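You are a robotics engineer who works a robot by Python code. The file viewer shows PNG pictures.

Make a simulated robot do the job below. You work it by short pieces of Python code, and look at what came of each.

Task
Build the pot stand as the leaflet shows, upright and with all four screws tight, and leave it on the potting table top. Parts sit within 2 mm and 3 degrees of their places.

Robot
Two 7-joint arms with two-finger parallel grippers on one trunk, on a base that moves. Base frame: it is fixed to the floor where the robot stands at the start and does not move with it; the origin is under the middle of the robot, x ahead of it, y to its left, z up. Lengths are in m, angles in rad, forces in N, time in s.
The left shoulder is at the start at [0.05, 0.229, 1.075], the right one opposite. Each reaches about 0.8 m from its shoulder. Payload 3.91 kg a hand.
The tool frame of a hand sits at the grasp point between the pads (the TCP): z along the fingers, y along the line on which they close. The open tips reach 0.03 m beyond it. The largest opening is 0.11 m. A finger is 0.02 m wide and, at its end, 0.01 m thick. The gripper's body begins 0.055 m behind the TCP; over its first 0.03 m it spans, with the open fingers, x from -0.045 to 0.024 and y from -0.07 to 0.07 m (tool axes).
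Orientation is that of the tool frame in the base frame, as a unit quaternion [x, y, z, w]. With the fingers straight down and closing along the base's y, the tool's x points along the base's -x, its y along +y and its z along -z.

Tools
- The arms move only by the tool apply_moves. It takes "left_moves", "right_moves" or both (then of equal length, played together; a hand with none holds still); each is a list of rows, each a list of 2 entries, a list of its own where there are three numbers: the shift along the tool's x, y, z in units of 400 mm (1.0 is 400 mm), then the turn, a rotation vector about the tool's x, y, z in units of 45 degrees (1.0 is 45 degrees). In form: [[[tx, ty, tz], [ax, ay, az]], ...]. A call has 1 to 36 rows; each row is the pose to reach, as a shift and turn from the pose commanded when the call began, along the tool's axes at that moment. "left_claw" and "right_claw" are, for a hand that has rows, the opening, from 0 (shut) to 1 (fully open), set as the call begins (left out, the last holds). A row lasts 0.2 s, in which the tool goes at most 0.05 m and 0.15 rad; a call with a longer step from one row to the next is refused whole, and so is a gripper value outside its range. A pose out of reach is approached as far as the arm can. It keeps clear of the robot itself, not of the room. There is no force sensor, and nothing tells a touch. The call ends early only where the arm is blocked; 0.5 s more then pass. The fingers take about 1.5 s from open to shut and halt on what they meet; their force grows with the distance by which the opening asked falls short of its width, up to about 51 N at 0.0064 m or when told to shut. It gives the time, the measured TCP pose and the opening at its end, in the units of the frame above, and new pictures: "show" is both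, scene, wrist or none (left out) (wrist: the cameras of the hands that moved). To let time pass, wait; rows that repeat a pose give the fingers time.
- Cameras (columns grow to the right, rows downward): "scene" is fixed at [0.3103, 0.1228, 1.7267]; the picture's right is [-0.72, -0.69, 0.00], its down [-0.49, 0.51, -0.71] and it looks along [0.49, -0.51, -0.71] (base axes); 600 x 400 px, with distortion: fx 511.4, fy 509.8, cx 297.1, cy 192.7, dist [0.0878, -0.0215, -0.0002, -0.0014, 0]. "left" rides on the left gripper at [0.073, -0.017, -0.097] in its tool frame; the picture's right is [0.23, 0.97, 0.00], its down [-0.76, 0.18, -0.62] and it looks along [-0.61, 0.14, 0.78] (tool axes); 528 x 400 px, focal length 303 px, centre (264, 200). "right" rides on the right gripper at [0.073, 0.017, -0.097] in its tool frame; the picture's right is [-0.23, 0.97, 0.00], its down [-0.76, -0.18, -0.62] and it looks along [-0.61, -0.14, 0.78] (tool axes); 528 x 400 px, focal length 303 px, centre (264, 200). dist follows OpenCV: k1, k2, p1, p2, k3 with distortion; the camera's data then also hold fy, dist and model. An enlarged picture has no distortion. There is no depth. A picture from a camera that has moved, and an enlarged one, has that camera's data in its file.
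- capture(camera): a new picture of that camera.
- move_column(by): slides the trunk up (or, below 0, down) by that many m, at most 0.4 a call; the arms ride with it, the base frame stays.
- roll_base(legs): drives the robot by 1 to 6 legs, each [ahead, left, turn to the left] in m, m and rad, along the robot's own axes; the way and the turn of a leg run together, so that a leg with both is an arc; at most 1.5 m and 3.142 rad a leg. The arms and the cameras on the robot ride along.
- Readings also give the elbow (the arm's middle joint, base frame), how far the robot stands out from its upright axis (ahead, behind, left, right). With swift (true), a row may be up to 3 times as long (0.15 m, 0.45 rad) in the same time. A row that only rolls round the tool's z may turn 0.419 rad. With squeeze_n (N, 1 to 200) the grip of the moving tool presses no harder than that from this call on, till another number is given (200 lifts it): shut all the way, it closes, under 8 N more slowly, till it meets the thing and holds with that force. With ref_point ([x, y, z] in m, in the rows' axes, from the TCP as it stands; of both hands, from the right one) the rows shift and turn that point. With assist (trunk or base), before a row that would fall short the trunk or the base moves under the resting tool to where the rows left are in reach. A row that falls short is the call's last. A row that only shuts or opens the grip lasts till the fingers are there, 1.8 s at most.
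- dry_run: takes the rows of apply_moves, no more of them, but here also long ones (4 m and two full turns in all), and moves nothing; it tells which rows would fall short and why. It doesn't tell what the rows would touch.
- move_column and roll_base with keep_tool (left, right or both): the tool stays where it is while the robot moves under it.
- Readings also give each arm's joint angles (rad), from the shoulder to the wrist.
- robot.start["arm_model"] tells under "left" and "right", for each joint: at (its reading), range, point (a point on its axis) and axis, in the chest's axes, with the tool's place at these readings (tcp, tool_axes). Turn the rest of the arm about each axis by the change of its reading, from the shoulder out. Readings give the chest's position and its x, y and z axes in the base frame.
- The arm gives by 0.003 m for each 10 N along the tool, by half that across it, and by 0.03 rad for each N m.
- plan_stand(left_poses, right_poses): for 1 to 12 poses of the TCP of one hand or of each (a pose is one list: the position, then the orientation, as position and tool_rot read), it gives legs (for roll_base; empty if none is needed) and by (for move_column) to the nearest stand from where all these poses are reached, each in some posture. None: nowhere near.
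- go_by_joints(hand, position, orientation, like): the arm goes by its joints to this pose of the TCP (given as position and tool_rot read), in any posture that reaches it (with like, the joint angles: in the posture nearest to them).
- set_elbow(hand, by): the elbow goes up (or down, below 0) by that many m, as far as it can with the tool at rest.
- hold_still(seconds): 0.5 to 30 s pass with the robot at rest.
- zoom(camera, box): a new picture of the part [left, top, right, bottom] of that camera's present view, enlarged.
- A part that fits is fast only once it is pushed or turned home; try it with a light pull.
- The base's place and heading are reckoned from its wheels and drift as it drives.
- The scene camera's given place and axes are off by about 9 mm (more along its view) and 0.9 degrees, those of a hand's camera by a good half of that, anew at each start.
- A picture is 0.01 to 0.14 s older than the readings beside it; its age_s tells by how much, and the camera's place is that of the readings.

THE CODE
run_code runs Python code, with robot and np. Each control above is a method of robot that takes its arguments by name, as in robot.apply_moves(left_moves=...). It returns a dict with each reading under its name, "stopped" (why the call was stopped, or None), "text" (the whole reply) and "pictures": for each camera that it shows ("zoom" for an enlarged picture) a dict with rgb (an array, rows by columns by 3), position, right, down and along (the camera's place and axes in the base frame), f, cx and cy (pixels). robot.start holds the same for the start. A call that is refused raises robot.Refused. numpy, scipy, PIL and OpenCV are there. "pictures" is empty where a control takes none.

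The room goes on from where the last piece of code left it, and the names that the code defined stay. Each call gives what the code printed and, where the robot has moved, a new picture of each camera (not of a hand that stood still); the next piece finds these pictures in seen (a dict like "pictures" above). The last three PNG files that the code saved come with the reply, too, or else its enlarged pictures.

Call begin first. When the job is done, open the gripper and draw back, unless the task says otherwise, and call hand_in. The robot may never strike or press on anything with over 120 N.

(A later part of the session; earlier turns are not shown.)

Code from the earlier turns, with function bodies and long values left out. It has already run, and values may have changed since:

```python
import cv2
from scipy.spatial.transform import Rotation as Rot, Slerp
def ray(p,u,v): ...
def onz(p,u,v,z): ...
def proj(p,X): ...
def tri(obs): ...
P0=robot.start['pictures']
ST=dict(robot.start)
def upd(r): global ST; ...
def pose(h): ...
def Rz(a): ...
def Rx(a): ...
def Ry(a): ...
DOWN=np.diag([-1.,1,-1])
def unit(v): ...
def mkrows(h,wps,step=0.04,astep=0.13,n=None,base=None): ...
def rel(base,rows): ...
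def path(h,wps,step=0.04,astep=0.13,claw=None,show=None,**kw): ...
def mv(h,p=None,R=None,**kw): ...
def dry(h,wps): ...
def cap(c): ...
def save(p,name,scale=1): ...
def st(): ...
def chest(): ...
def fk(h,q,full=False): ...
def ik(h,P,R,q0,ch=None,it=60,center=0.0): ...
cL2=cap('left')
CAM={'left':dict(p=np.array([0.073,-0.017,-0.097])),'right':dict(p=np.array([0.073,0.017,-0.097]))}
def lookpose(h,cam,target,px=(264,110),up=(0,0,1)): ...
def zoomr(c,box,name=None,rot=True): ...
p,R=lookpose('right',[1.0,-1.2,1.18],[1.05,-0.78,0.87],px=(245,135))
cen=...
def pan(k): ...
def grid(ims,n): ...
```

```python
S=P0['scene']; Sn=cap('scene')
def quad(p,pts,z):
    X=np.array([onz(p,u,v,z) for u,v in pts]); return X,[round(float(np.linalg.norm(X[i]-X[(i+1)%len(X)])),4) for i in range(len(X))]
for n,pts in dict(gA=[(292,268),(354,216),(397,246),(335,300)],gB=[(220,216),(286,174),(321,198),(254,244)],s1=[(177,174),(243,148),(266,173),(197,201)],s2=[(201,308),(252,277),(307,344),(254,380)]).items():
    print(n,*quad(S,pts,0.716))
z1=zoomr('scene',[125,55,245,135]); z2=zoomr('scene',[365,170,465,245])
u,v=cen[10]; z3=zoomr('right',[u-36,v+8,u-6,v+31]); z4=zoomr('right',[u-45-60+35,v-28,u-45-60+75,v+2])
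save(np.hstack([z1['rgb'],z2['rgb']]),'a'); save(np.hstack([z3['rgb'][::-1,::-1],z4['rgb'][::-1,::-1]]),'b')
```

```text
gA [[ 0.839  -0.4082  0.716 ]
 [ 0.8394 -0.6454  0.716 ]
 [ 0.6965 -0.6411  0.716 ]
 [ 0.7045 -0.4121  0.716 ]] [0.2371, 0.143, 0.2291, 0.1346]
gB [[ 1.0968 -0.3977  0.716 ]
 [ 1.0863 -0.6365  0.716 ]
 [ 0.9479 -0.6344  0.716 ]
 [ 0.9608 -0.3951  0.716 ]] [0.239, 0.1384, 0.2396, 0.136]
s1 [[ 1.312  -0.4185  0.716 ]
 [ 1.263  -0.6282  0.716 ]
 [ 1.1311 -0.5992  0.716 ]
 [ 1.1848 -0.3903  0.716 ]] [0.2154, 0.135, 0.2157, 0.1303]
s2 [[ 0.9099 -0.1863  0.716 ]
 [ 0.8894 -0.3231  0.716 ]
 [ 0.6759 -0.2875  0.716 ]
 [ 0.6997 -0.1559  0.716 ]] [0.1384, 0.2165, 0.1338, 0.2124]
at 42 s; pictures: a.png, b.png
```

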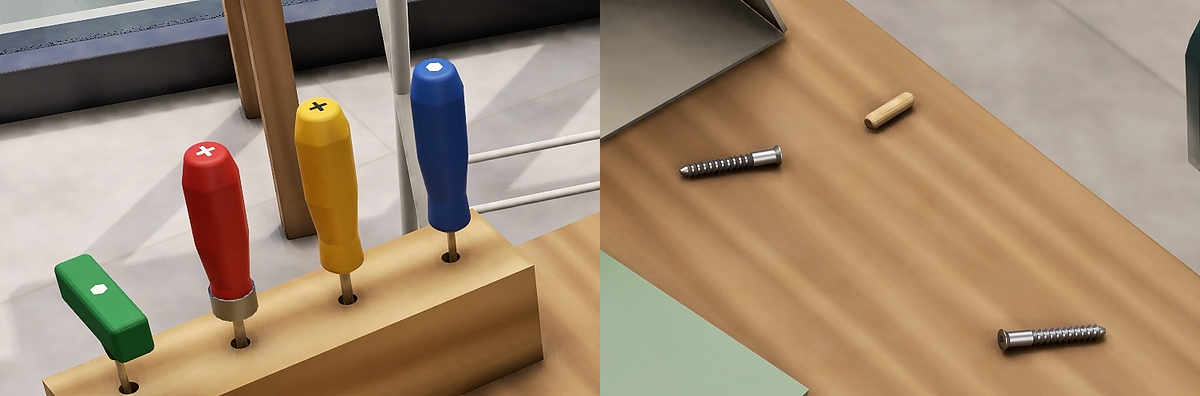

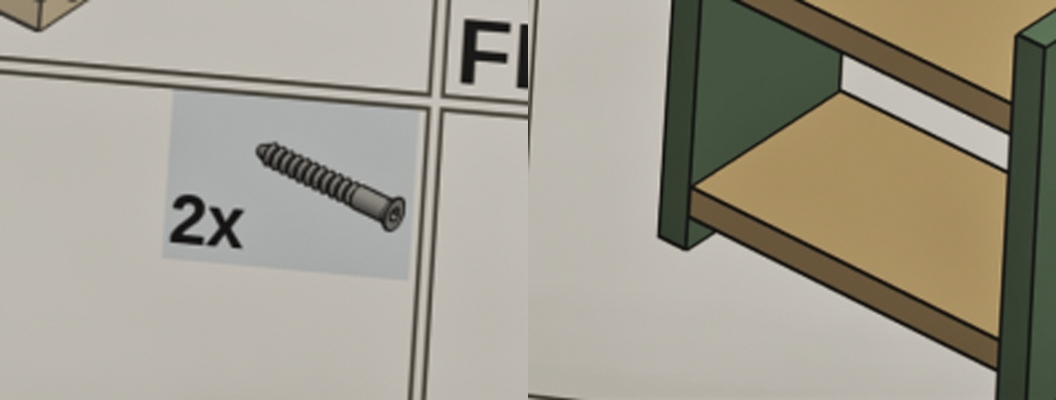

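```python
for n,(u,v) in dict(sc1=(382,201),sc2=(443,234),sc3=(196,230),sc4=(153,201),d1=(412,191),d2=(397,283),d3=(352,317),d4=(184,276)).items(): print(n,onz(S,u,v,0.704))
for n,(u,v) in dict(green=(150.5,133),red=(173,124),yel=(194.5,115),blue=(215,106.5)).items(): print(n,onz(S,u,v,0.77))
print('rack feet',[onz(cL2,u,v,0) for u,v in [(279,37),(213,122),(372,126),(302,187),(360,80)]])
def P7(p,R): return list(map(float,p))+Rot.from_matrix(R).as_quat().tolist()
for n,p,R in [('sc4',[1.3,-0.3,0.73],DOWN),('sc4t',[1.3,-0.3,0.73],Rz(90)@Ry(-45)@DOWN),('blue',[1.36,-0.64,0.9],DOWN),('green',[1.4,-0.42,0.85],DOWN),('sc3',[1.1,-0.3,0.73],DOWN)]:
    for h in('left','right'):
        r=robot.plan_stand(**{h+'_poses':[P7(p,R)]}); print(n,h,r['text'])
```

```text
sc1 [ 0.8258 -0.752   0.704 ]
sc2 [ 0.6396 -0.7656  0.704 ]
sc3 [ 1.1129 -0.3284  0.704 ]
sc4 [ 1.282 -0.313  0.704]
d1 [ 0.7891 -0.8421  0.704 ]
d2 [ 0.634  -0.5575  0.704 ]
d3 [ 0.6523 -0.4114  0.704 ]
d4 [ 1.0171 -0.2175  0.704 ]
green [ 1.459 -0.444  0.77 ]
red [ 1.4475 -0.5164  0.77  ]
yel [ 1.4375 -0.5899  0.77  ]
blue [ 1.427  -0.6628  0.77  ]
rack feet [array([ 1.1741, -1.2659,  0.    ]), array([ 1.5985, -1.4799,  0.    ]), array([ 1.4441, -0.7289,  0.    ]), array([ 1.8694, -0.9478,  0.    ]), array([ 1.2565, -0.8761,  0.    ])]
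sc4 left legs: [[0.975, -1.2, 0.0]]
by: -0.2
sc4 right legs: None
by: None
sc4t left legs: [[0.375, -0.3, 0.0], [0.0, 0.0, -1.571]]
by: -0.4
sc4t right legs: [[0.3, -0.3, 0.0], [0.0, 0.0, 1.047]]
by: -0.4
blue left legs: [[0.3, -0.3, 0.0], [0.0, 0.0, -1.571]]
by: 0.0
blue right legs: [[0.3, -0.3, 0.0], [0.0, 0.0, 0.262]]
by: 0.0
green left legs: [[0.975, -1.2, 0.0]]
by: 0.0
green right legs: [[0.975, -1.2, 0.0], [0.0, 0.0, 1.571]]
by: -0.1
sc3 left legs: [[0.375, -0.3, 0.0], [0.0, 0.0, -1.571]]
by: -0.4
sc3 right legs: [[0.9, 0.3, 0.0]]
by: -0.4
at 42 s; pictures: scene
```

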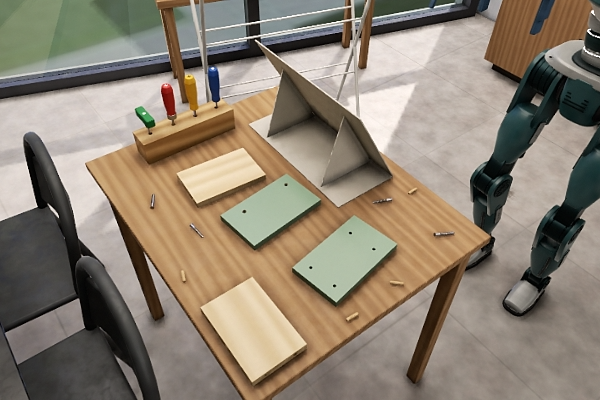

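```python
vR=cap('right')
p,R=lookpose('left',[0.66,-0.98,1.33],[1.3,-0.9,0.9],px=(264,120))
print(p,R); r=dry('left',[(p,R)])
if 'every row' in r['text']:
    mv('left',p,R)
vL=cap('left'); save(vL['rgb'][::-1,::-1],'a',2); st()
```

```text
[ 0.7745 -0.9657  1.2885] [[-0.843   0.0691  0.5335]
 [ 0.1234  0.9901  0.0667]
 [-0.5236  0.122  -0.8432]]
every row is in reach
left [ 0.7731 -0.9651  1.2875] [0.053 0.959 0.049 0.274] 0.1099 [ 1.717 -0.012 -1.154  1.539  1.531 -1.45   0.091] [0.4039, -0.9348, 1.3216]
right [ 1.0039 -1.0897  1.1297] [ 0.741 -0.628 -0.152 -0.182] 0.1099 [-0.81   1.107  1.136  2.358  1.433 -1.513  0.019] [1.0394, -1.4473, 1.184]
base [0.5412, -1.3242, 1.386] chest [0.5402, -1.3229, 1.27] out [0.464, 0.295, 0.295, 0.578] t 45.4
at 45 s; pictures: scene, left, a.png
```

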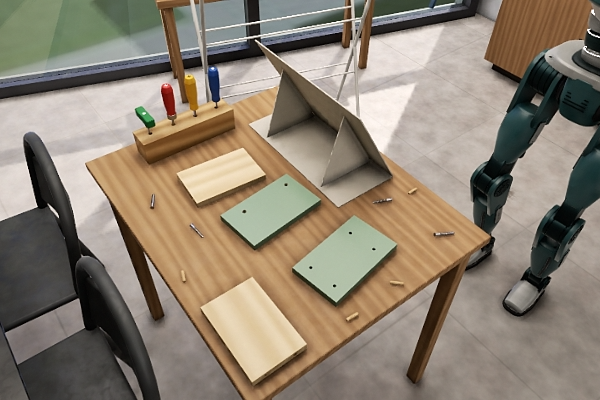

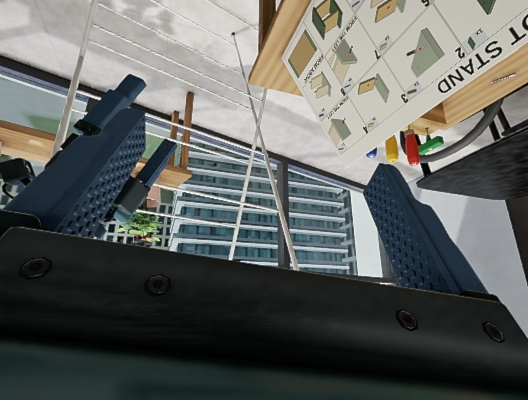

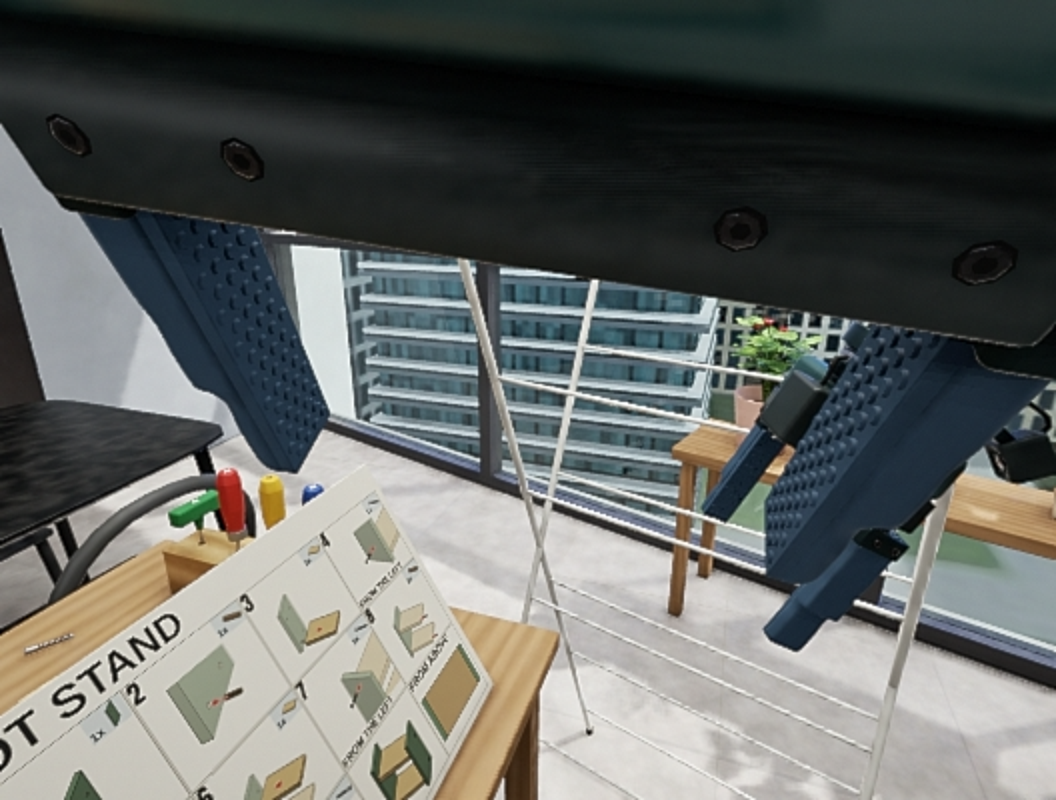

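```python
print('corner',tri([(vL,250,83),(vR,32,15)]), 'scene',[onz(S,275,87,z) for z in(0.73,0.75,0.77)])
print('leaflet low corner',tri([(vL,281,57),(vR,130,61)]))
print('leaflet top corner',tri([(vL,346,167),(S,256,41)]))
print('blue top',tri([(vL,372,156),(S,212,68)]),'green',tri([(vL,431,146),(S,144.5,113)]),'sc4',tri([(vL,503,78),(S,153,201)]))
p,R=lookpose('left',[0.62,-0.98,1.3],[1.3,-1.0,1.3],px=(264,150))
r=dry('left',[(p,R)])
if 'every row' in r['text']:
    mv('left',p,R)
vL2=cap('left'); save(vL2['rgb'][::-1,::-1],'a',2); st()
```

```text
corner (array([ 1.328 , -0.9375,  0.7661]), [0.0008145862607563353, 0.0008145862607563716]) scene [array([ 1.4139, -0.9131,  0.73  ]), array([ 1.3918, -0.8923,  0.75  ]), array([ 1.3696, -0.8715,  0.77  ])]
leaflet low corner (array([ 1.2145, -0.872 ,  0.7851]), [0.004577477972198234, 0.0045774779721981206])
leaflet top corner (array([ 1.2718, -0.7167,  1.03  ]), [0.0024323585235340103, 0.0024323585235342324])
blue top (array([ 1.342 , -0.6123,  0.9613]), [0.004129601044743469, 0.0041296010447435345]) green (array([ 1.3824, -0.4052,  0.8964]), [0.004788442240440056, 0.004788442240439923]) sc4 (array([ 1.2227, -0.2858,  0.7696]), [0.002255274475378789, 0.002255274475378854])
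every row is in reach
left [ 0.7434 -0.9835  1.3184] [0.108 0.855 0.051 0.505] 0.1099 [ 1.473  0.225 -0.993  1.92   1.396 -1.096  0.045] [0.3276, -0.9167, 1.2489]
right [ 1.0041 -1.0897  1.1296] [ 0.741 -0.629 -0.151 -0.182] 0.1099 [-0.81   1.105  1.136  2.358  1.433 -1.513  0.019] [1.0394, -1.4473, 1.184]
base [0.5412, -1.3242, 1.386] chest [0.5403, -1.323, 1.27] out [0.441, 0.295, 0.345, 0.578] t 46.6
at 47 s; pictures: scene, left, a.png
```

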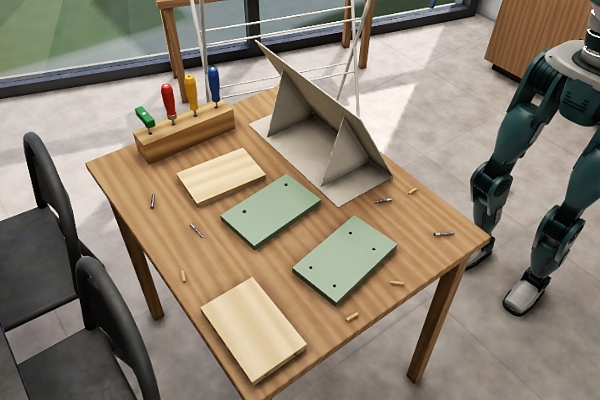

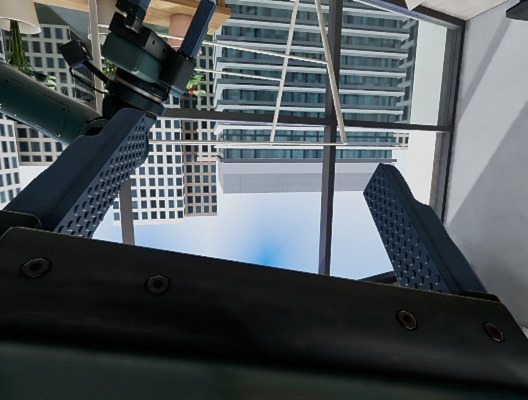

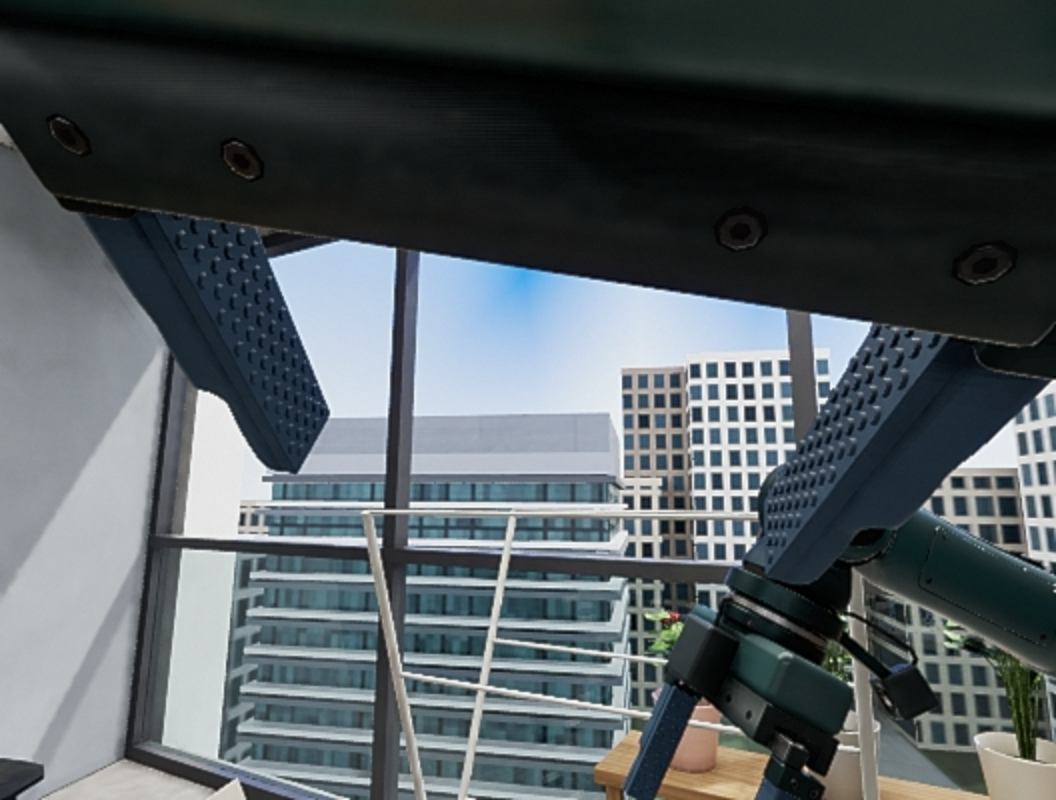

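```python
o,d=ray(vL2,345,143); print(o+d*0.85); o,d=ray(vL2,272,143); print(o+d*1.25)
p,R=lookpose('left',[0.62,-1.0,1.08],[0.76,-0.76,0.77],px=(264,130))
r=dry('left',[(p,R)])
if 'every row' in r['text']:
    mv('left',p,R)
v1=cap('left'); st()
```

```text
[ 1.4492 -0.787   1.2806]
[ 1.8719 -0.9807  1.2721]
every row is in reach
left [ 0.6701 -0.9152  1.007 ] [-0.393  0.908  0.084  0.116] 0.1099 [ 1.251  0.182 -1.485  1.74   0.998 -1.538  0.96 ] [0.3446, -0.9373, 1.1726]
right [ 1.0039 -1.0897  1.1297] [ 0.741 -0.628 -0.151 -0.182] 0.1099 [-0.806  1.11   1.143  2.356  1.44  -1.52   0.021] [1.0405, -1.4522, 1.1769]
base [0.5412, -1.3242, 1.386] chest [0.541, -1.3218, 1.2683] out [0.474, 0.295, 0.314, 0.578] t 49.1
at 49 s; pictures: scene, left
```

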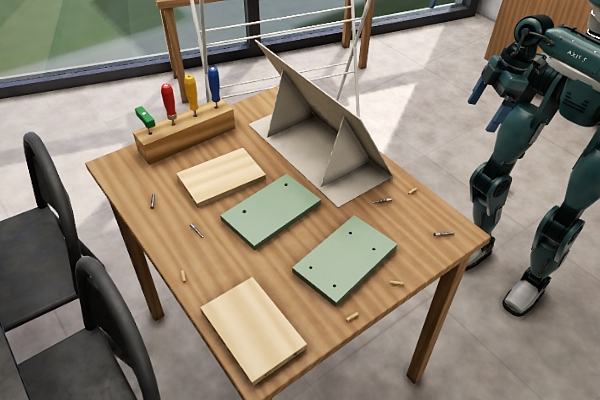

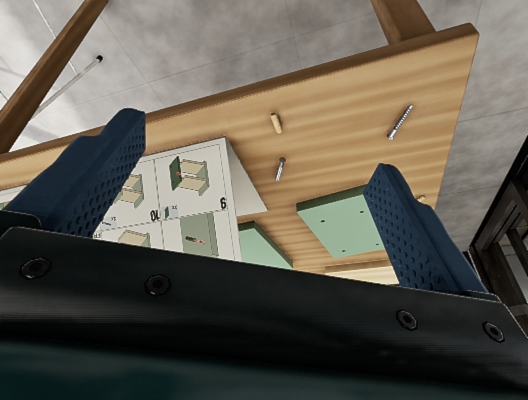

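```python
def zat(c,u,v,w=88): 
    hh=w*400/528; return zoomr(c,[u-w/2,v-hh/2,u+w/2,v+hh/2])
zs=[zat('left',281,168,50),zat('left',400,122,66),zat('left',277,123,50),zat('left',340,225,100)]
save(grid([z['rgb'][::-1,::-1] for z in zs],2),'a')
```

```text
at 49 s; pictures: a.png
```

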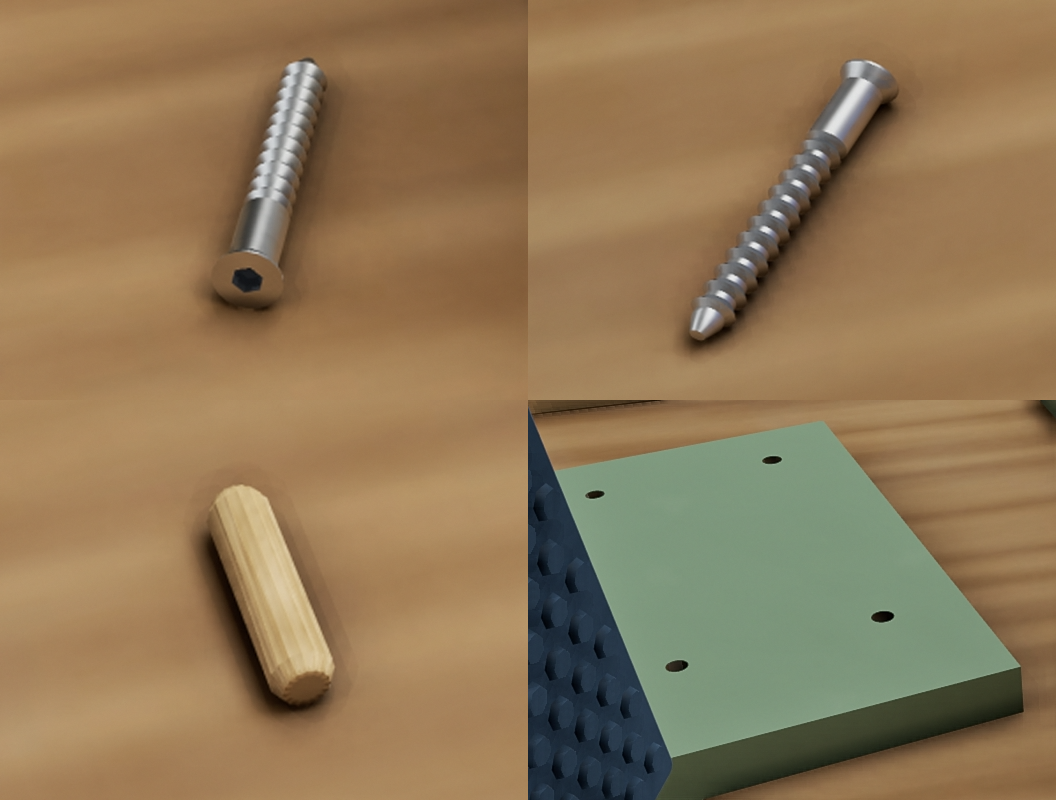

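```python
ZT=0.765
print('near-right',onz(v1,478,33,ZT),'edge pt',onz(v1,150,140,ZT),onz(v1,300,89,ZT), 'dowel',tri([(v1,277,123),(vR,418,93)]),'screw',tri([(v1,400,122),(vR,471,116)]))
def body(p,R=None):
    x,y,th=ST['robot x, y, heading']; B=Rz(np.degrees(th))
    P=B@np.array(p,float)+[x,y,0]
    return P if R is None else (P,B@R)
def tobody(P):
    x,y,th=ST['robot x, y, heading']; return Rz(-np.degrees(th))@(np.array(P)-[x,y,0])
print(tobody(pose('right')[0]),tobody(pose('left')[0]))
dry('right',[body([0.25,-0.42,0.95],DOWN),body([0.08,-0.42,0.72],DOWN)])
dry('left',[body([0.33,0.25,1.15],DOWN)])
```

```text
near-right [ 0.5115 -0.7613  0.765 ] edge pt [ 0.9112 -0.8221  0.765 ] [ 0.6937 -0.7918  0.765 ] dowel (array([ 0.7364, -0.7687,  0.7855]), [0.005734287618322521, 0.005734287618322359]) screw (array([ 0.6025, -0.6934,  0.7849]), [0.005268859198060323, 0.005268859198060359])
[ 0.3155 -0.4117  1.1297] [ 0.4257 -0.0516  1.007 ]
every row is in reach
every row is in reach
at 49 s; pictures: scene
```

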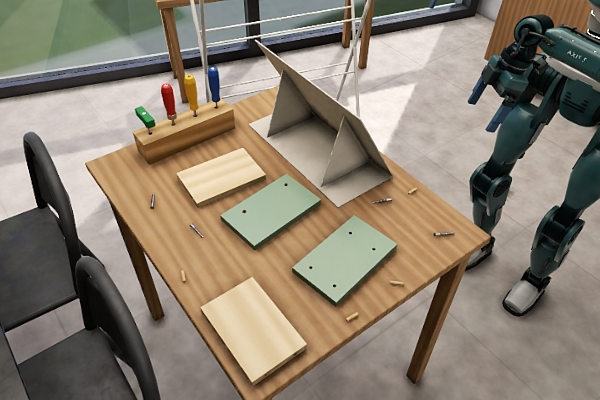

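```python
def simulate(h,wps,q=None,start=None,ch=None,center=0.0):
    q=np.array(ST[h+'_joint angles']) if q is None else q
    rows=mkrows(h,wps,0.04,0.13,base=start); worst=9;we=0
    for p,R in rows:
        q,e,m=ik(h,p,R,q,ch=ch,it=14 if center else 12,center=center); worst=min(worst,m.min()); we=max(we,e)
    return q,we,worst
def reach_ok(h,wps):
    base=pose(h); rows=mkrows(h,wps,10,3)
    t=robot.dry_run(**{h+'_moves':rel(base,rows)})['text']
    return 'every row' in t, t
LN=unit([-0.15,-0.82,0.55]); LP=np.array([1.2145,-0.872,0.785])
CAL={'left':[],'right':[]}
rng=np.random.default_rng(1)
def calib_views(h,target,N,azr,elr,rollr,dr,check):
    n=0;tries=0
    while n<N and tries<200:
        tries+=1
        az=np.radians(rng.uniform(*azr)); el=np.radians(rng.uniform(*elr)); d=rng.uniform(*dr); ro=rng.uniform(*rollr)
        dirv=np.array([np.cos(az)*np.cos(el),np.sin(az)*np.cos(el),-np.sin(el)])
        cam=np.array(target)-dirv*d
        up=Rot.from_rotvec(dirv*np.radians(ro)).apply([np.cos(az),np.sin(az),1])
        p,R=lookpose(h,cam,target,px=(264+rng.uniform(-30,30),125+rng.uniform(-30,30)),up=up)
        if not check(p,R): continue
        q,e,m=simulate(h,[(p,R)])
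        if e>0.001 or m<0.08: continue
        if not check(p,R,q): continue
        if not reach_ok(h,[(p,R)])[0]: continue
        r=mv(h,p,R); upd(robot.hold_still(seconds=0.6))
        z=zoomr(h,[110,10,418,243]); z['q']=ST[h+'_joint angles']; z['chest']=chest(); CAL[h].append(z); n+=1
    print(h,n,tries)
def chkL(p,R,q=None):
    pts=[p+R@np.array([x,y,0.03]) for x in(-0.01,0.01) for y in(-0.07,0.07)]
    return all((a-LP)@LN>0.07 and a[2]>0.87 for a in pts) and tobody(p)[1]>-0.28
mv('right',*body([0.22,-0.47,1.0],DOWN))
calib_views('left',[0.90,-0.77,0.87],14,(35,100),(25,70),(-45,45),(0.25,0.36),chkL)
save(grid([cv2.resize(z['rgb'],(264,200)) for z in CAL['left']],5),'a'); st()
```

```text
off left [-0.0001 -0.0006  0.0031] 0.003
  off left [-0.0003 -0.0017  0.003 ] 0.003
left 14 70
left [ 0.7768 -0.9052  1.0341] [-0.059  0.95   0.212  0.223] 0.1099 [ 1.365 -0.016 -1.632  1.592  0.792 -1.234  0.473] [0.4056, -0.9386, 1.2066]
right [ 1.0458 -1.1924  0.9985] [-0.637  0.771  0.003  0.   ] 0.1099 [-0.892  0.92   0.89   2.215  1.197 -1.716  0.108] [1.0015, -1.4896, 1.1509]
base [0.5412, -1.3242, 1.386] chest [0.5399, -1.3228, 1.2716] out [0.525, 0.295, 0.295, 0.552] t 79.0
at 79 s; pictures: scene, right, left, a.png
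```

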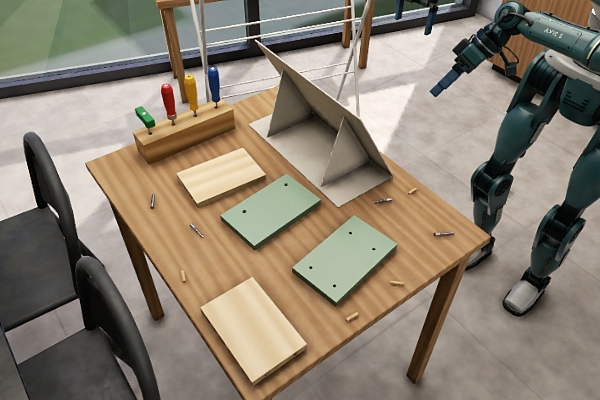

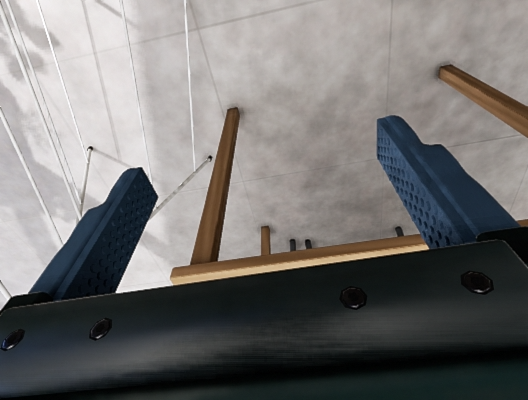

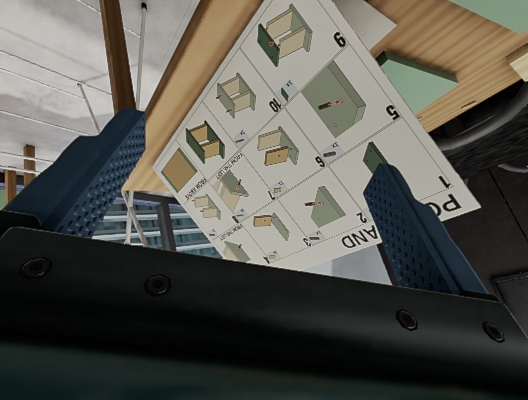

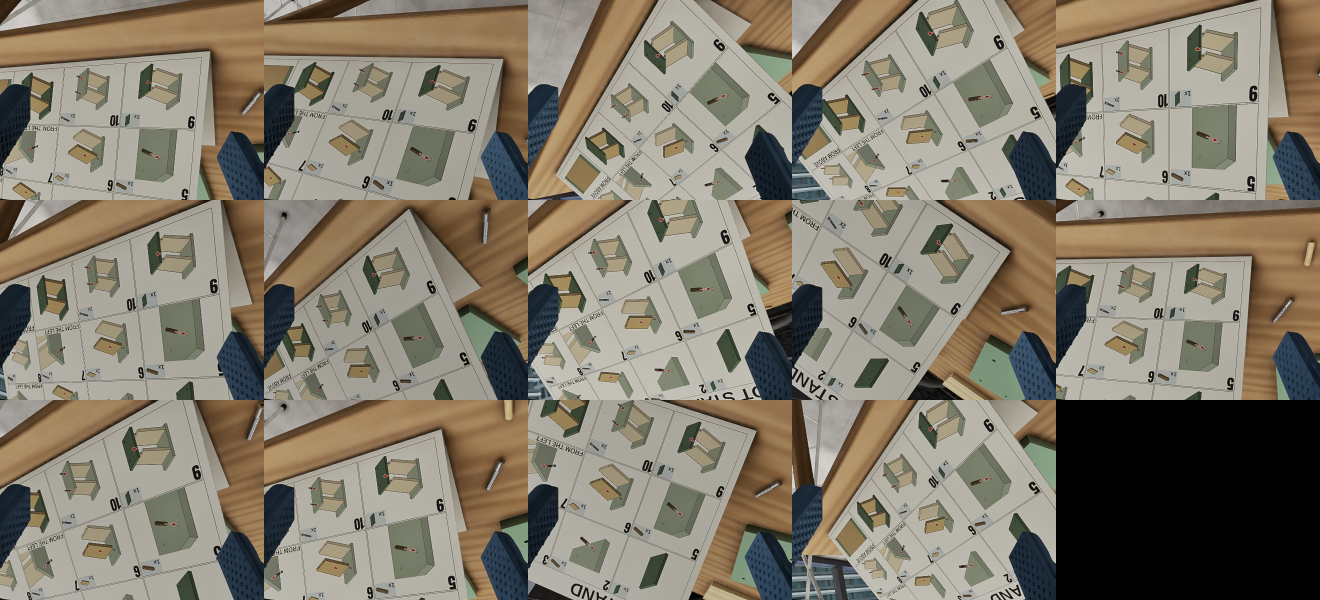

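```python
path('left',[([0.62,-0.95,1.15],None),body([0.33,0.25,1.15],DOWN)])
def chkR(p,R,q=None):
    pts=[p+R@np.array([x,y,0.03]) for x in(-0.01,0.01) for y in(-0.07,0.07)]
    w=p-R[:,2]*0.19
    return all((a-LP)@LN>0.07 and a[2]>0.87 for a in pts) and w[0]<1.07 and tobody(w)[0]>0.2
mv('right',[0.93,-1.03,1.05],Rz(80)@Ry(-20)@DOWN)
calib_views('right',[0.92,-0.77,0.87],14,(55,125),(25,70),(-45,45),(0.25,0.36),chkR)
save(grid([cv2.resize(z['rgb'],(264,200)) for z in CAL['right']],5),'a'); st()
```

```text
off left [ 0.0005 -0.003   0.0015] 0.005
  off right [-0.003   0.0005  0.0006] 0.007
  off right [-0.0009  0.0011 -0.0035] 0.007
  off right [-0.0003 -0.0031  0.0002] 0.007
  off right [-0.0029  0.0013 -0.0006] 0.009
right 14 45
left [ 0.3571 -0.9564  1.1509] [-0.638  0.77  -0.001  0.001] 0.1099 [ 1.51   1.168 -1.22   2.302  1.754 -1.801  1.152] [0.0763, -1.0411, 1.2693]
right [ 0.9344 -0.9201  1.0098] [-0.493  0.817  0.291  0.075] 0.1099 [-0.939  2.     0.422  1.998  1.23  -0.387  1.293] [1.0707, -1.2466, 1.3376]
base [0.5412, -1.3242, 1.386] chest [0.5403, -1.3214, 1.2698] out [0.503, 0.295, 0.571, 0.58] t 118.5
at 119 s; pictures: scene, right, left, a.png
```

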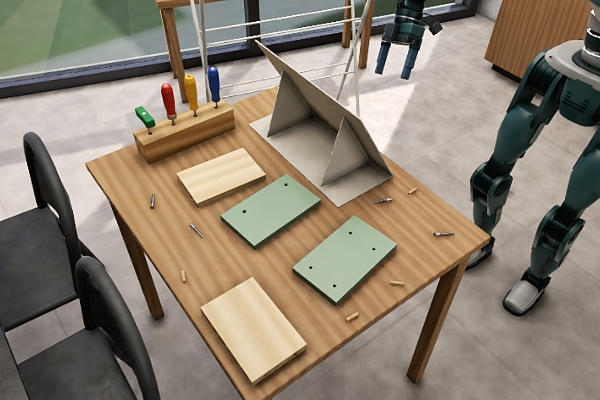

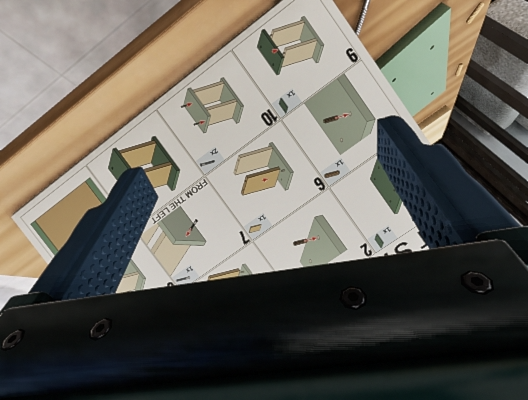

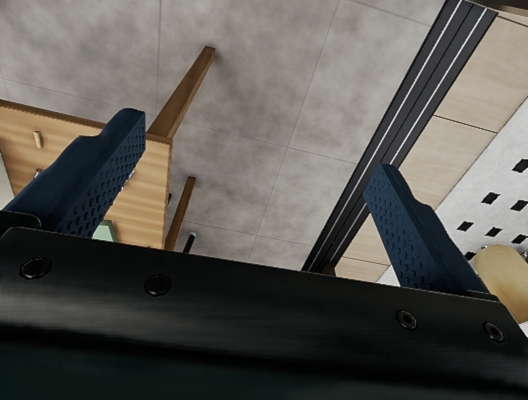

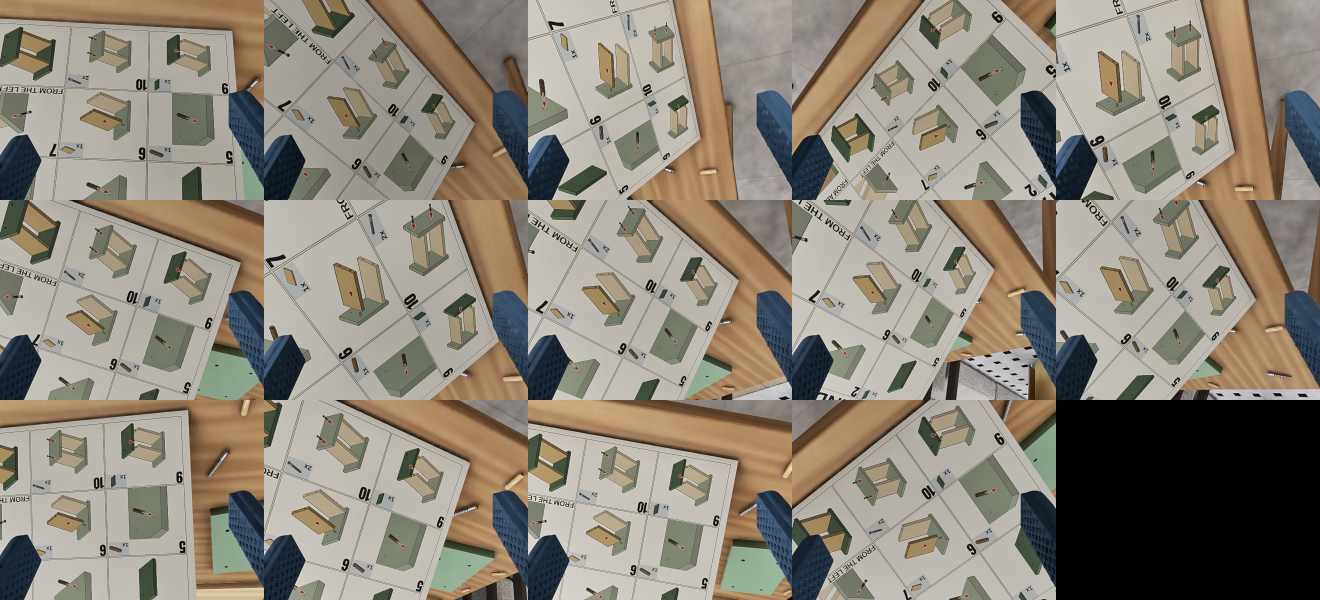

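```python
from scipy.optimize import least_squares
import pickle
pickle.dump(CAL,open('cal.pkl','wb'))
def camRT(p): 
    R=np.array([p['right'],p['down'],p['along']]).T; U,_,V=np.linalg.svd(R); return U@V,np.array(p['position'],float)
def Kof(p): return np.array([[p['f'],0,p['cx']],[0,p.get('fy',p['f']),p['cy']],[0,0,1.]])
def planeH(p,O,e1,e2,s):
    R,t=camRT(p); return Kof(p)@R.T@np.array([e1*s,e2*s,O-t]).T
e1=unit(np.cross([0,0,1],LN)); e2=-np.cross(LN,e1); O=LP-e1*0.46-e2*0.31
allv=[(h,z) for h in CAL for z in CAL[h]]
rect=[];Hs=[]
for h,z in allv:
    H=planeH(z,O,e1,e2,0.0005); Hs.append(H)
    g=cv2.cvtColor(z['rgb'],cv2.COLOR_RGB2GRAY)
    rect.append(cv2.warpPerspective(g,H,(900,700),flags=cv2.INTER_CUBIC|cv2.WARP_INVERSE_MAP))
ref=13; sift=cv2.SIFT_create(); kd=[sift.detectAndCompute(r,None) for r in rect]
save(np.hstack([rect[ref],rect[20]]),'a')
pts0=cv2.goodFeaturesToTrack(rect[ref],200,0.03,12)[:,0]
obs=[]
for i,(h,z) in enumerate(allv):
    m=cv2.BFMatcher().knnMatch(kd[ref][1],kd[i][1],k=2); m=[a for a,b in m if a.distance<0.75*b.distance]
    A=np.float32([kd[ref][0][a.queryIdx].pt for a in m]);B=np.float32([kd[i][0][a.trainIdx].pt for a in m])
    G,inl=cv2.findHomography(A,B,cv2.RANSAC,2.0)
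    H=Hs[i]@G
    w=cv2.warpPerspective(cv2.cvtColor(z['rgb'],cv2.COLOR_RGB2GRAY),H,(900,700),flags=cv2.INTER_CUBIC|cv2.WARP_INVERSE_MAP)
    nrm=lambda a:np.clip(128+2*(cv2.GaussianBlur(a.astype(np.float32),(0,0),1)-cv2.GaussianBlur(a.astype(np.float32),(0,0),6)),0,255).astype(np.uint8)
    p1,ok,er=cv2.calcOpticalFlowPyrLK(nrm(rect[ref]),nrm(w),pts0,None,winSize=(21,21),maxLevel=0)
    good=(ok[:,0]>0)&(np.linalg.norm(p1-pts0,axis=1)<2)&(er[:,0]<10)
    G2,in2=cv2.findHomography(pts0[good],p1[good],cv2.RANSAC,0.5); idx=np.where(good)[0][in2[:,0]>0]
    uv=cv2.perspectiveTransform(p1[idx][None].astype(float),H)[0]
    obs.append((idx,uv)); print(i,inl.sum(),len(idx),end=' | ')
```

```text
0 180 90 | 1 185 91 | 2 289 110 | 3 300 116 | 4 163 85 | 5 222 92 | 6 265 95 | 7 244 111 | 8 136 79 | 9 134 82 | 10 194 96 | 11 107 75 | 12 186 107 | 13 2419 200 | 14 146 95 | 15 119 71 | 16 106 73 | 17 181 96 | 18 107 70 | Traceback (most recent call last):
  File "code24", line 30, in <module>
    G2,in2=cv2.findHomography(pts0[good],p1[good],cv2.RANSAC,0.5); idx=np.where(good)[0][in2[:,0]>0]
           ~~~~~~~~~~~~~~~~~~^^^^^^^^^^^^^^^^^^^^^^^^^^^^^^^^^^^^
cv2.error: OpenCV(4.12.0) /io/opencv/modules/calib3d/src/fundam.cpp:390: error: (-28:Unknown error code -28) The input arrays should have at least 4 corresponding point sets to calculate Homography in function 'findHomography'
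at 119 s; pictures: a.png
```

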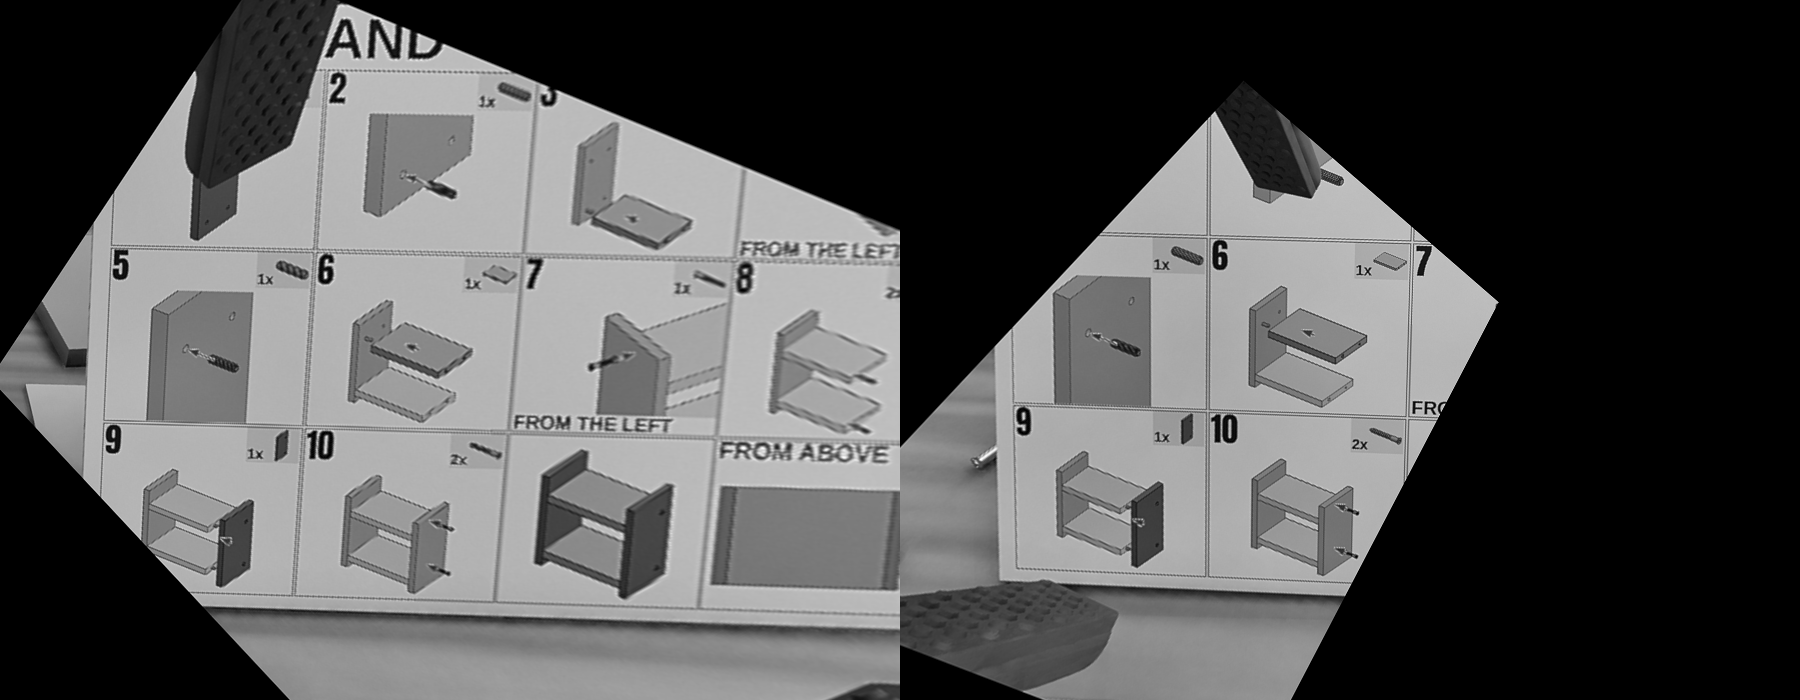

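```python
obs=[]
for i,(h,z) in enumerate(allv):
  try:
    m=cv2.BFMatcher().knnMatch(kd[ref][1],kd[i][1],k=2); m=[a for a,b in m if a.distance<0.8*b.distance and np.linalg.norm(np.subtract(kd[ref][0][a.queryIdx].pt,kd[i][0][a.trainIdx].pt))<70]
    A=np.float32([kd[ref][0][a.queryIdx].pt for a in m]);B=np.float32([kd[i][0][a.trainIdx].pt for a in m])
    G,inl=cv2.findHomography(A,B,cv2.RANSAC,2.0)
    H=Hs[i]@G
    w=cv2.warpPerspective(cv2.cvtColor(z['rgb'],cv2.COLOR_RGB2GRAY),H,(900,700),flags=cv2.INTER_CUBIC|cv2.WARP_INVERSE_MAP)
    p1,ok,er=cv2.calcOpticalFlowPyrLK(nrm(rect[ref]),nrm(w),pts0,None,winSize=(21,21),maxLevel=0)
    good=(ok[:,0]>0)&(np.linalg.norm(p1-pts0,axis=1)<2)&(er[:,0]<12)
    G2,in2=cv2.findHomography(pts0[good],p1[good],cv2.RANSAC,0.5); idx=np.where(good)[0][in2[:,0]>0]
    uv=cv2.perspectiveTransform(p1[idx][None].astype(float),H)[0]
    if len(idx)>20 and i!=ref: obs.append((i,idx,uv))
  except Exception as e: print('fail',i)
print([(i,len(idx)) for i,idx,uv in obs])
def toolof(h,z):
    Rc,t=camRT(z); R=Rc@CAM[h]['R'].T
    return t-R@CAM[h]['p'],R
print('nominal check',[(np.round(1000*(toolof(h,z)[0]-z['tcp'][0]),2),np.round(1000*Rot.from_matrix(z['tcp'][1].T@toolof(h,z)[1]).as_rotvec(),1)) for h,z in allv[::4]])
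# planar homography of ref-rectified coords is free (8 dof) + plane (3)
def unpack(x): return x[:3],x[3:11],{'left':x[11:18],'right':x[18:25]},x[25:].reshape(-1,6)
def world(x):
    pl,g,_,_=unpack(x)
    G=np.eye(3)+np.array([[g[0],g[1],g[2]*1000],[g[3],g[4],g[5]*1000],[g[6]/1000,g[7]/1000,0]])
    q=np.c_[pts0,np.ones(len(pts0))]@G.T; q=q[:,:2]/q[:,2:]*0.0005
    return O+q[:,:1]*e1+q[:,1:]*e2+(pl[0]+pl[1]*q[:,:1]+pl[2]*q[:,1:])*LN
def res(x,sp=0.0004,sa=0.0015):
    _,_,he,nz=unpack(x); X=world(x); out=[]
    for k,(i,idx,uv) in enumerate(obs):
        h,z=allv[i]; Rc,t=camRT(z); Rt=Rc@CAM[h]['R'].T; pt=t-Rt@CAM[h]['p']
        pt=pt+nz[k,:3]; Rt=Rt@Rot.from_rotvec(nz[k,3:]).as_matrix()
        Rc=Rt@CAM[h]['R']@Rot.from_rotvec(he[h][3:6]).as_matrix(); t=pt+Rt@(CAM[h]['p']+he[h][:3])
        Y=(X[idx]-t)@Rc; f=z['f']*(1+he[h][6])
        out.append(((np.c_[z['cx']+f*Y[:,0]/Y[:,2],z['cy']+f*Y[:,1]/Y[:,2]]-uv)/0.5).ravel())
    out+= [(nz[:,:3]/sp).ravel(),(nz[:,3:]/sa).ravel(),np.array([he['left'][6],he['right'][6]])/0.005]
    return np.concatenate(out)
sol=least_squares(res,np.zeros(25+6*len(obs)),x_scale=0.001,method='lm')
pl,g,he,nz=unpack(sol.x); cov=np.sqrt(np.diag(np.linalg.inv(sol.jac.T@sol.jac)))
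print('rms px',np.sqrt(np.mean(sol.fun[:-6*len(obs)-2]**2))*0.5)
for h,sl in(('left',slice(11,18)),('right',slice(18,25))): print(h,he[h]*1000,cov[sl]*1000)
print('noise std',nz.std(0)*1000)
```

```text
[(0, 95), (1, 96), (2, 119), (3, 124), (4, 91), (5, 107), (6, 107), (7, 120), (8, 83), (9, 86), (10, 99), (11, 77), (12, 111), (14, 99), (15, 82), (16, 78), (17, 104), (18, 70), (19, 100), (20, 75), (21, 91), (22, 90), (23, 80), (24, 88), (25, 81), (26, 96), (27, 87)]
nominal check [(array([-0.53, -1.46, -1.27]), array([ 0.2, -1.6,  0.9])), (array([ 0.66, -2.3 , -1.  ]), array([-0.2, -0.1, -1. ])), (array([ 0.2 , -2.65,  0.17]), array([ 1.7, -2. ,  2.6])), (array([ 1.44, -1.42, -0.39]), array([ 0.9,  0.2, -0.9])), (array([0.11, 1.53, 0.09]), array([ 1.2,  0.2, -0.5])), (array([-0.77,  0.  ,  1.28]), array([-0.6,  3. ,  1. ])), (array([ 0.44,  1.23, -0.19]), array([-1.9,  0.9,  1.4]))]
rms px 0.09690219055483035
left [-0.7583  1.4208  0.5223 -5.8633 -0.2915 -6.9441  0.3139] [0.5689 0.3247 0.9696 0.8844 1.1054 1.2842 1.746 ]
right [ 0.1612  3.3223  1.8025  6.3475  2.0082 -9.3871 -0.5069] [0.5065 0.3469 0.9395 0.8727 1.0895 1.257  1.515 ]
noise std [0.4993 0.454  0.5011 1.0572 0.9986 0.9112]
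at 119 s; pictures: none, as the robot has not moved
```

```python
rows=[]
for k,(i,idx,uv) in enumerate(obs):
    h,z=allv[i]; pc,Rc=toolof(h,z); pt,Rt=z['tcp']; pf,Rf=fk(h,z['q']); c,C=z['chest']; pf=c+C@pf; Rf=C@Rf
    true=pc+nz[k,:3]
    print(h[0],np.round(1000*(pc-pt),1),'tool',np.round(1000*Rt.T@(pc-pt),1),'true-pc',np.round(1000*nz[k,:3],1),'true-pt',np.round(1000*(true-pt),1),'true-fk',np.round(1000*(true-pf),1))
a=[robot.capture(camera='right') for i in range(2)]; print([x['pictures']['right']['position'] for x in a], a[0].keys())
for i in range(3):
    r=upd(robot.hold_still(seconds=0.5)); c=cap('right'); print(r['right_position'],r['right_tool_rot'],toolof('right',c)[0],r['chest position'])
```

```text
l [-0.5 -1.5 -1.3] tool [ 1.9 -0.3  0.6] true-pc [0.8 0.  0.2] true-pt [ 0.3 -1.5 -1.1] true-fk [ 1.5 -2.7 -0.2]
l [ 0.8 -1.6 -0.8] tool [ 1.1 -1.1  1.1] true-pc [-0.6 -0.4  1.3] true-pt [ 0.2 -2.   0.5] true-fk [ 1.5 -3.  -0.1]
l [-0.6 -1.7  0.7] tool [ 0.3 -0.9 -1.7] true-pc [-0.   0.1 -0.3] true-pt [-0.6 -1.6  0.4] true-fk [-0.7 -1.  -1.5]
l [ 0.1 -2.4 -0.9] tool [ 0.8 -2.3 -0.7] true-pc [ 0.2  0.3 -0.7] true-pt [ 0.3 -2.1 -1.6] true-fk [-0.8 -2.2 -1.1]
l [ 0.7 -2.3 -1. ] tool [ 1.5 -2.   0.5] true-pc [-0.4  0.3  0.6] true-pt [ 0.2 -2.  -0.4] true-fk [ 0.2 -2.6  0.5]
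l [ 1.5 -3.3 -1.3] tool [ 1.3 -3.5  0.9] true-pc [-0.5  1.1  0.7] true-pt [ 1.1 -2.2 -0.6] true-fk [-0.9 -2.1 -0.8]
l [-0.  -1.9  0.3] tool [ 0.5 -1.6 -0.9] true-pc [-0.4  0.1 -0.2] true-pt [-0.4 -1.8  0.1] true-fk [-1.2 -2.3 -1.5]
l [-0.3 -2.  -0.5] tool [ 1.1 -1.6 -0.8] true-pc [ 0.5  0.3 -0.6] true-pt [ 0.2 -1.7 -1.1] true-fk [-0.2 -1.9 -0.6]
l [ 0.2 -2.7  0.2] tool [ 2.1 -0.9 -1.3] true-pc [ 0.6  0.6 -0.1] true-pt [ 0.8 -2.1  0.1] true-fk [ 1.  -1.6 -0.4]
l [-0.  -1.1  0.5] tool [ 0.8 -0.7 -0.6] true-pc [ 0.3 -0.2  0.4] true-pt [ 0.3 -1.3  1. ] true-fk [ 1.2 -2.2 -0.1]
l [ 0.8 -2.4  0.2] tool [ 0.4 -2.3 -0.8] true-pc [-0.2  0.4 -0.9] true-pt [ 0.5 -2.  -0.6] true-fk [ 0.5 -1.5 -0.9]
l [ 0.9 -1.8 -0.9] tool [ 0.8 -1.9  0.6] true-pc [-0.5 -0.3  0.3] true-pt [ 0.5 -2.  -0.5] true-fk [ 1.3 -1.5 -0.2]
l [ 1.4 -1.4 -0.4] tool [ 1.1 -1.7  0.4] true-pc [ 0.1 -0.1  0.1] true-pt [ 1.5 -1.5 -0.3] true-fk [ 2.1 -2.2 -0.2]
r [ 0.5 -0.2  0.3] tool [ 0.2 -0.5 -0.3] true-pc [-0.4  0.7 -0. ] true-pt [0.2 0.5 0.3] true-fk [0.  1.2 0.9]
r [-1.2  0.5  1.3] tool [-1.2  0.2 -1.4] true-pc [ 0.8 -0.2 -0.4] true-pt [-0.4  0.2  0.9] true-fk [-0.8  0.9  0.3]
r [0.1 1.5 0.1] tool [-0.3 -1.5  0.2] true-pc [-0.4 -1.   0.2] true-pt [-0.3  0.5  0.3] true-fk [-0.7  1.   0.5]
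r [ 0.6 -0.2  1.2] tool [-0.6 -0.2 -1.2] true-pc [ 0.1 -0.1 -0.9] true-pt [ 0.7 -0.2  0.4] true-fk [ 0.9  0.3 -0.3]
r [-0.9  1.3 -1. ] tool [-1.3 -0.7  1.1] true-pc [-0.6 -0.2 -0.1] true-pt [-1.5  1.1 -1. ] true-fk [-0.7 -0.2 -1. ]
r [-0.5  1.5  2.4] tool [-2.3 -0.6 -1.6] true-pc [ 0.4 -1.2  0.3] true-pt [-0.1  0.4  2.8] true-fk [-0.5 -0.2 -0.8]
r [-0.8  0.   1.3] tool [-0.7 -0.3 -1.3] true-pc [-0.3  0.1 -0.3] true-pt [-1.   0.1  1. ] true-fk [-1.1 -0.3 -0.6]
r [-1.6  1.9  0.5] tool [-2.5 -0.   0.2] true-pc [ 0.3 -0.3 -0.3] true-pt [-1.3  1.6  0.2] true-fk [-0.5  0.5 -0.2]
r [-1.9  1.2  0.3] tool [-2.1  0.4  0.7] true-pc [ 0.8 -0.1  0.1] true-pt [-1.1  1.1  0.4] true-fk [0.  0.7 0.1]
r [ 0.9 -0.3 -0.3] tool [ 1.  -0.1  0.1] true-pc [-1.1 -0.1  0.6] true-pt [-0.2 -0.4  0.3] true-fk [-0.3  0.3 -0.5]
r [ 0.4  1.2 -0.2] tool [-1.1 -0.3  0.6] true-pc [0.1 0.1 0.2] true-pt [ 0.5  1.3 -0. ] true-fk [ 0.1  0.3 -0.4]
r [ 1.5 -0.4  1.5] tool [ 0.4 -1.6 -1.5] true-pc [-0.5  0.2 -0.5] true-pt [ 1.1 -0.2  1.1] true-fk [ 0.6  1.2 -0. ]
r [-0.8  1.2 -0.4] tool [-1.1  0.8  0.6] true-pc [0.6 0.4 0.4] true-pt [-0.2  1.5  0. ] true-fk [ 0.5  1.3 -0.8]
r [ 0.1  1.  -0. ] tool [-0.8  0.3  0.6] true-pc [ 0.4 -0.4 -0.3] true-pt [ 0.4  0.6 -0.3] true-fk [-0.  -0.2  0.9]
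[array([ 0.8992, -1.022 ,  1.0663]), array([ 0.8992, -1.022 ,  1.0663])] dict_keys(['stopped', 'text', 'taken', 'pictures'])
[0.9344, -0.9201, 1.0098] [-0.493, 0.817, 0.291, 0.075] [ 0.9345 -0.9191  1.0098] [0.5403, -1.3214, 1.2698]
[0.9345, -0.9201, 1.0098] [-0.493, 0.817, 0.291, 0.075] [ 0.9345 -0.9191  1.0098] [0.5403, -1.3214, 1.2698]
[0.9345, -0.9201, 1.0098] [-0.493, 0.817, 0.291, 0.075] [ 0.9345 -0.9191  1.0098] [0.5403, -1.3214, 1.2698]
at 120 s; pictures: scene
```

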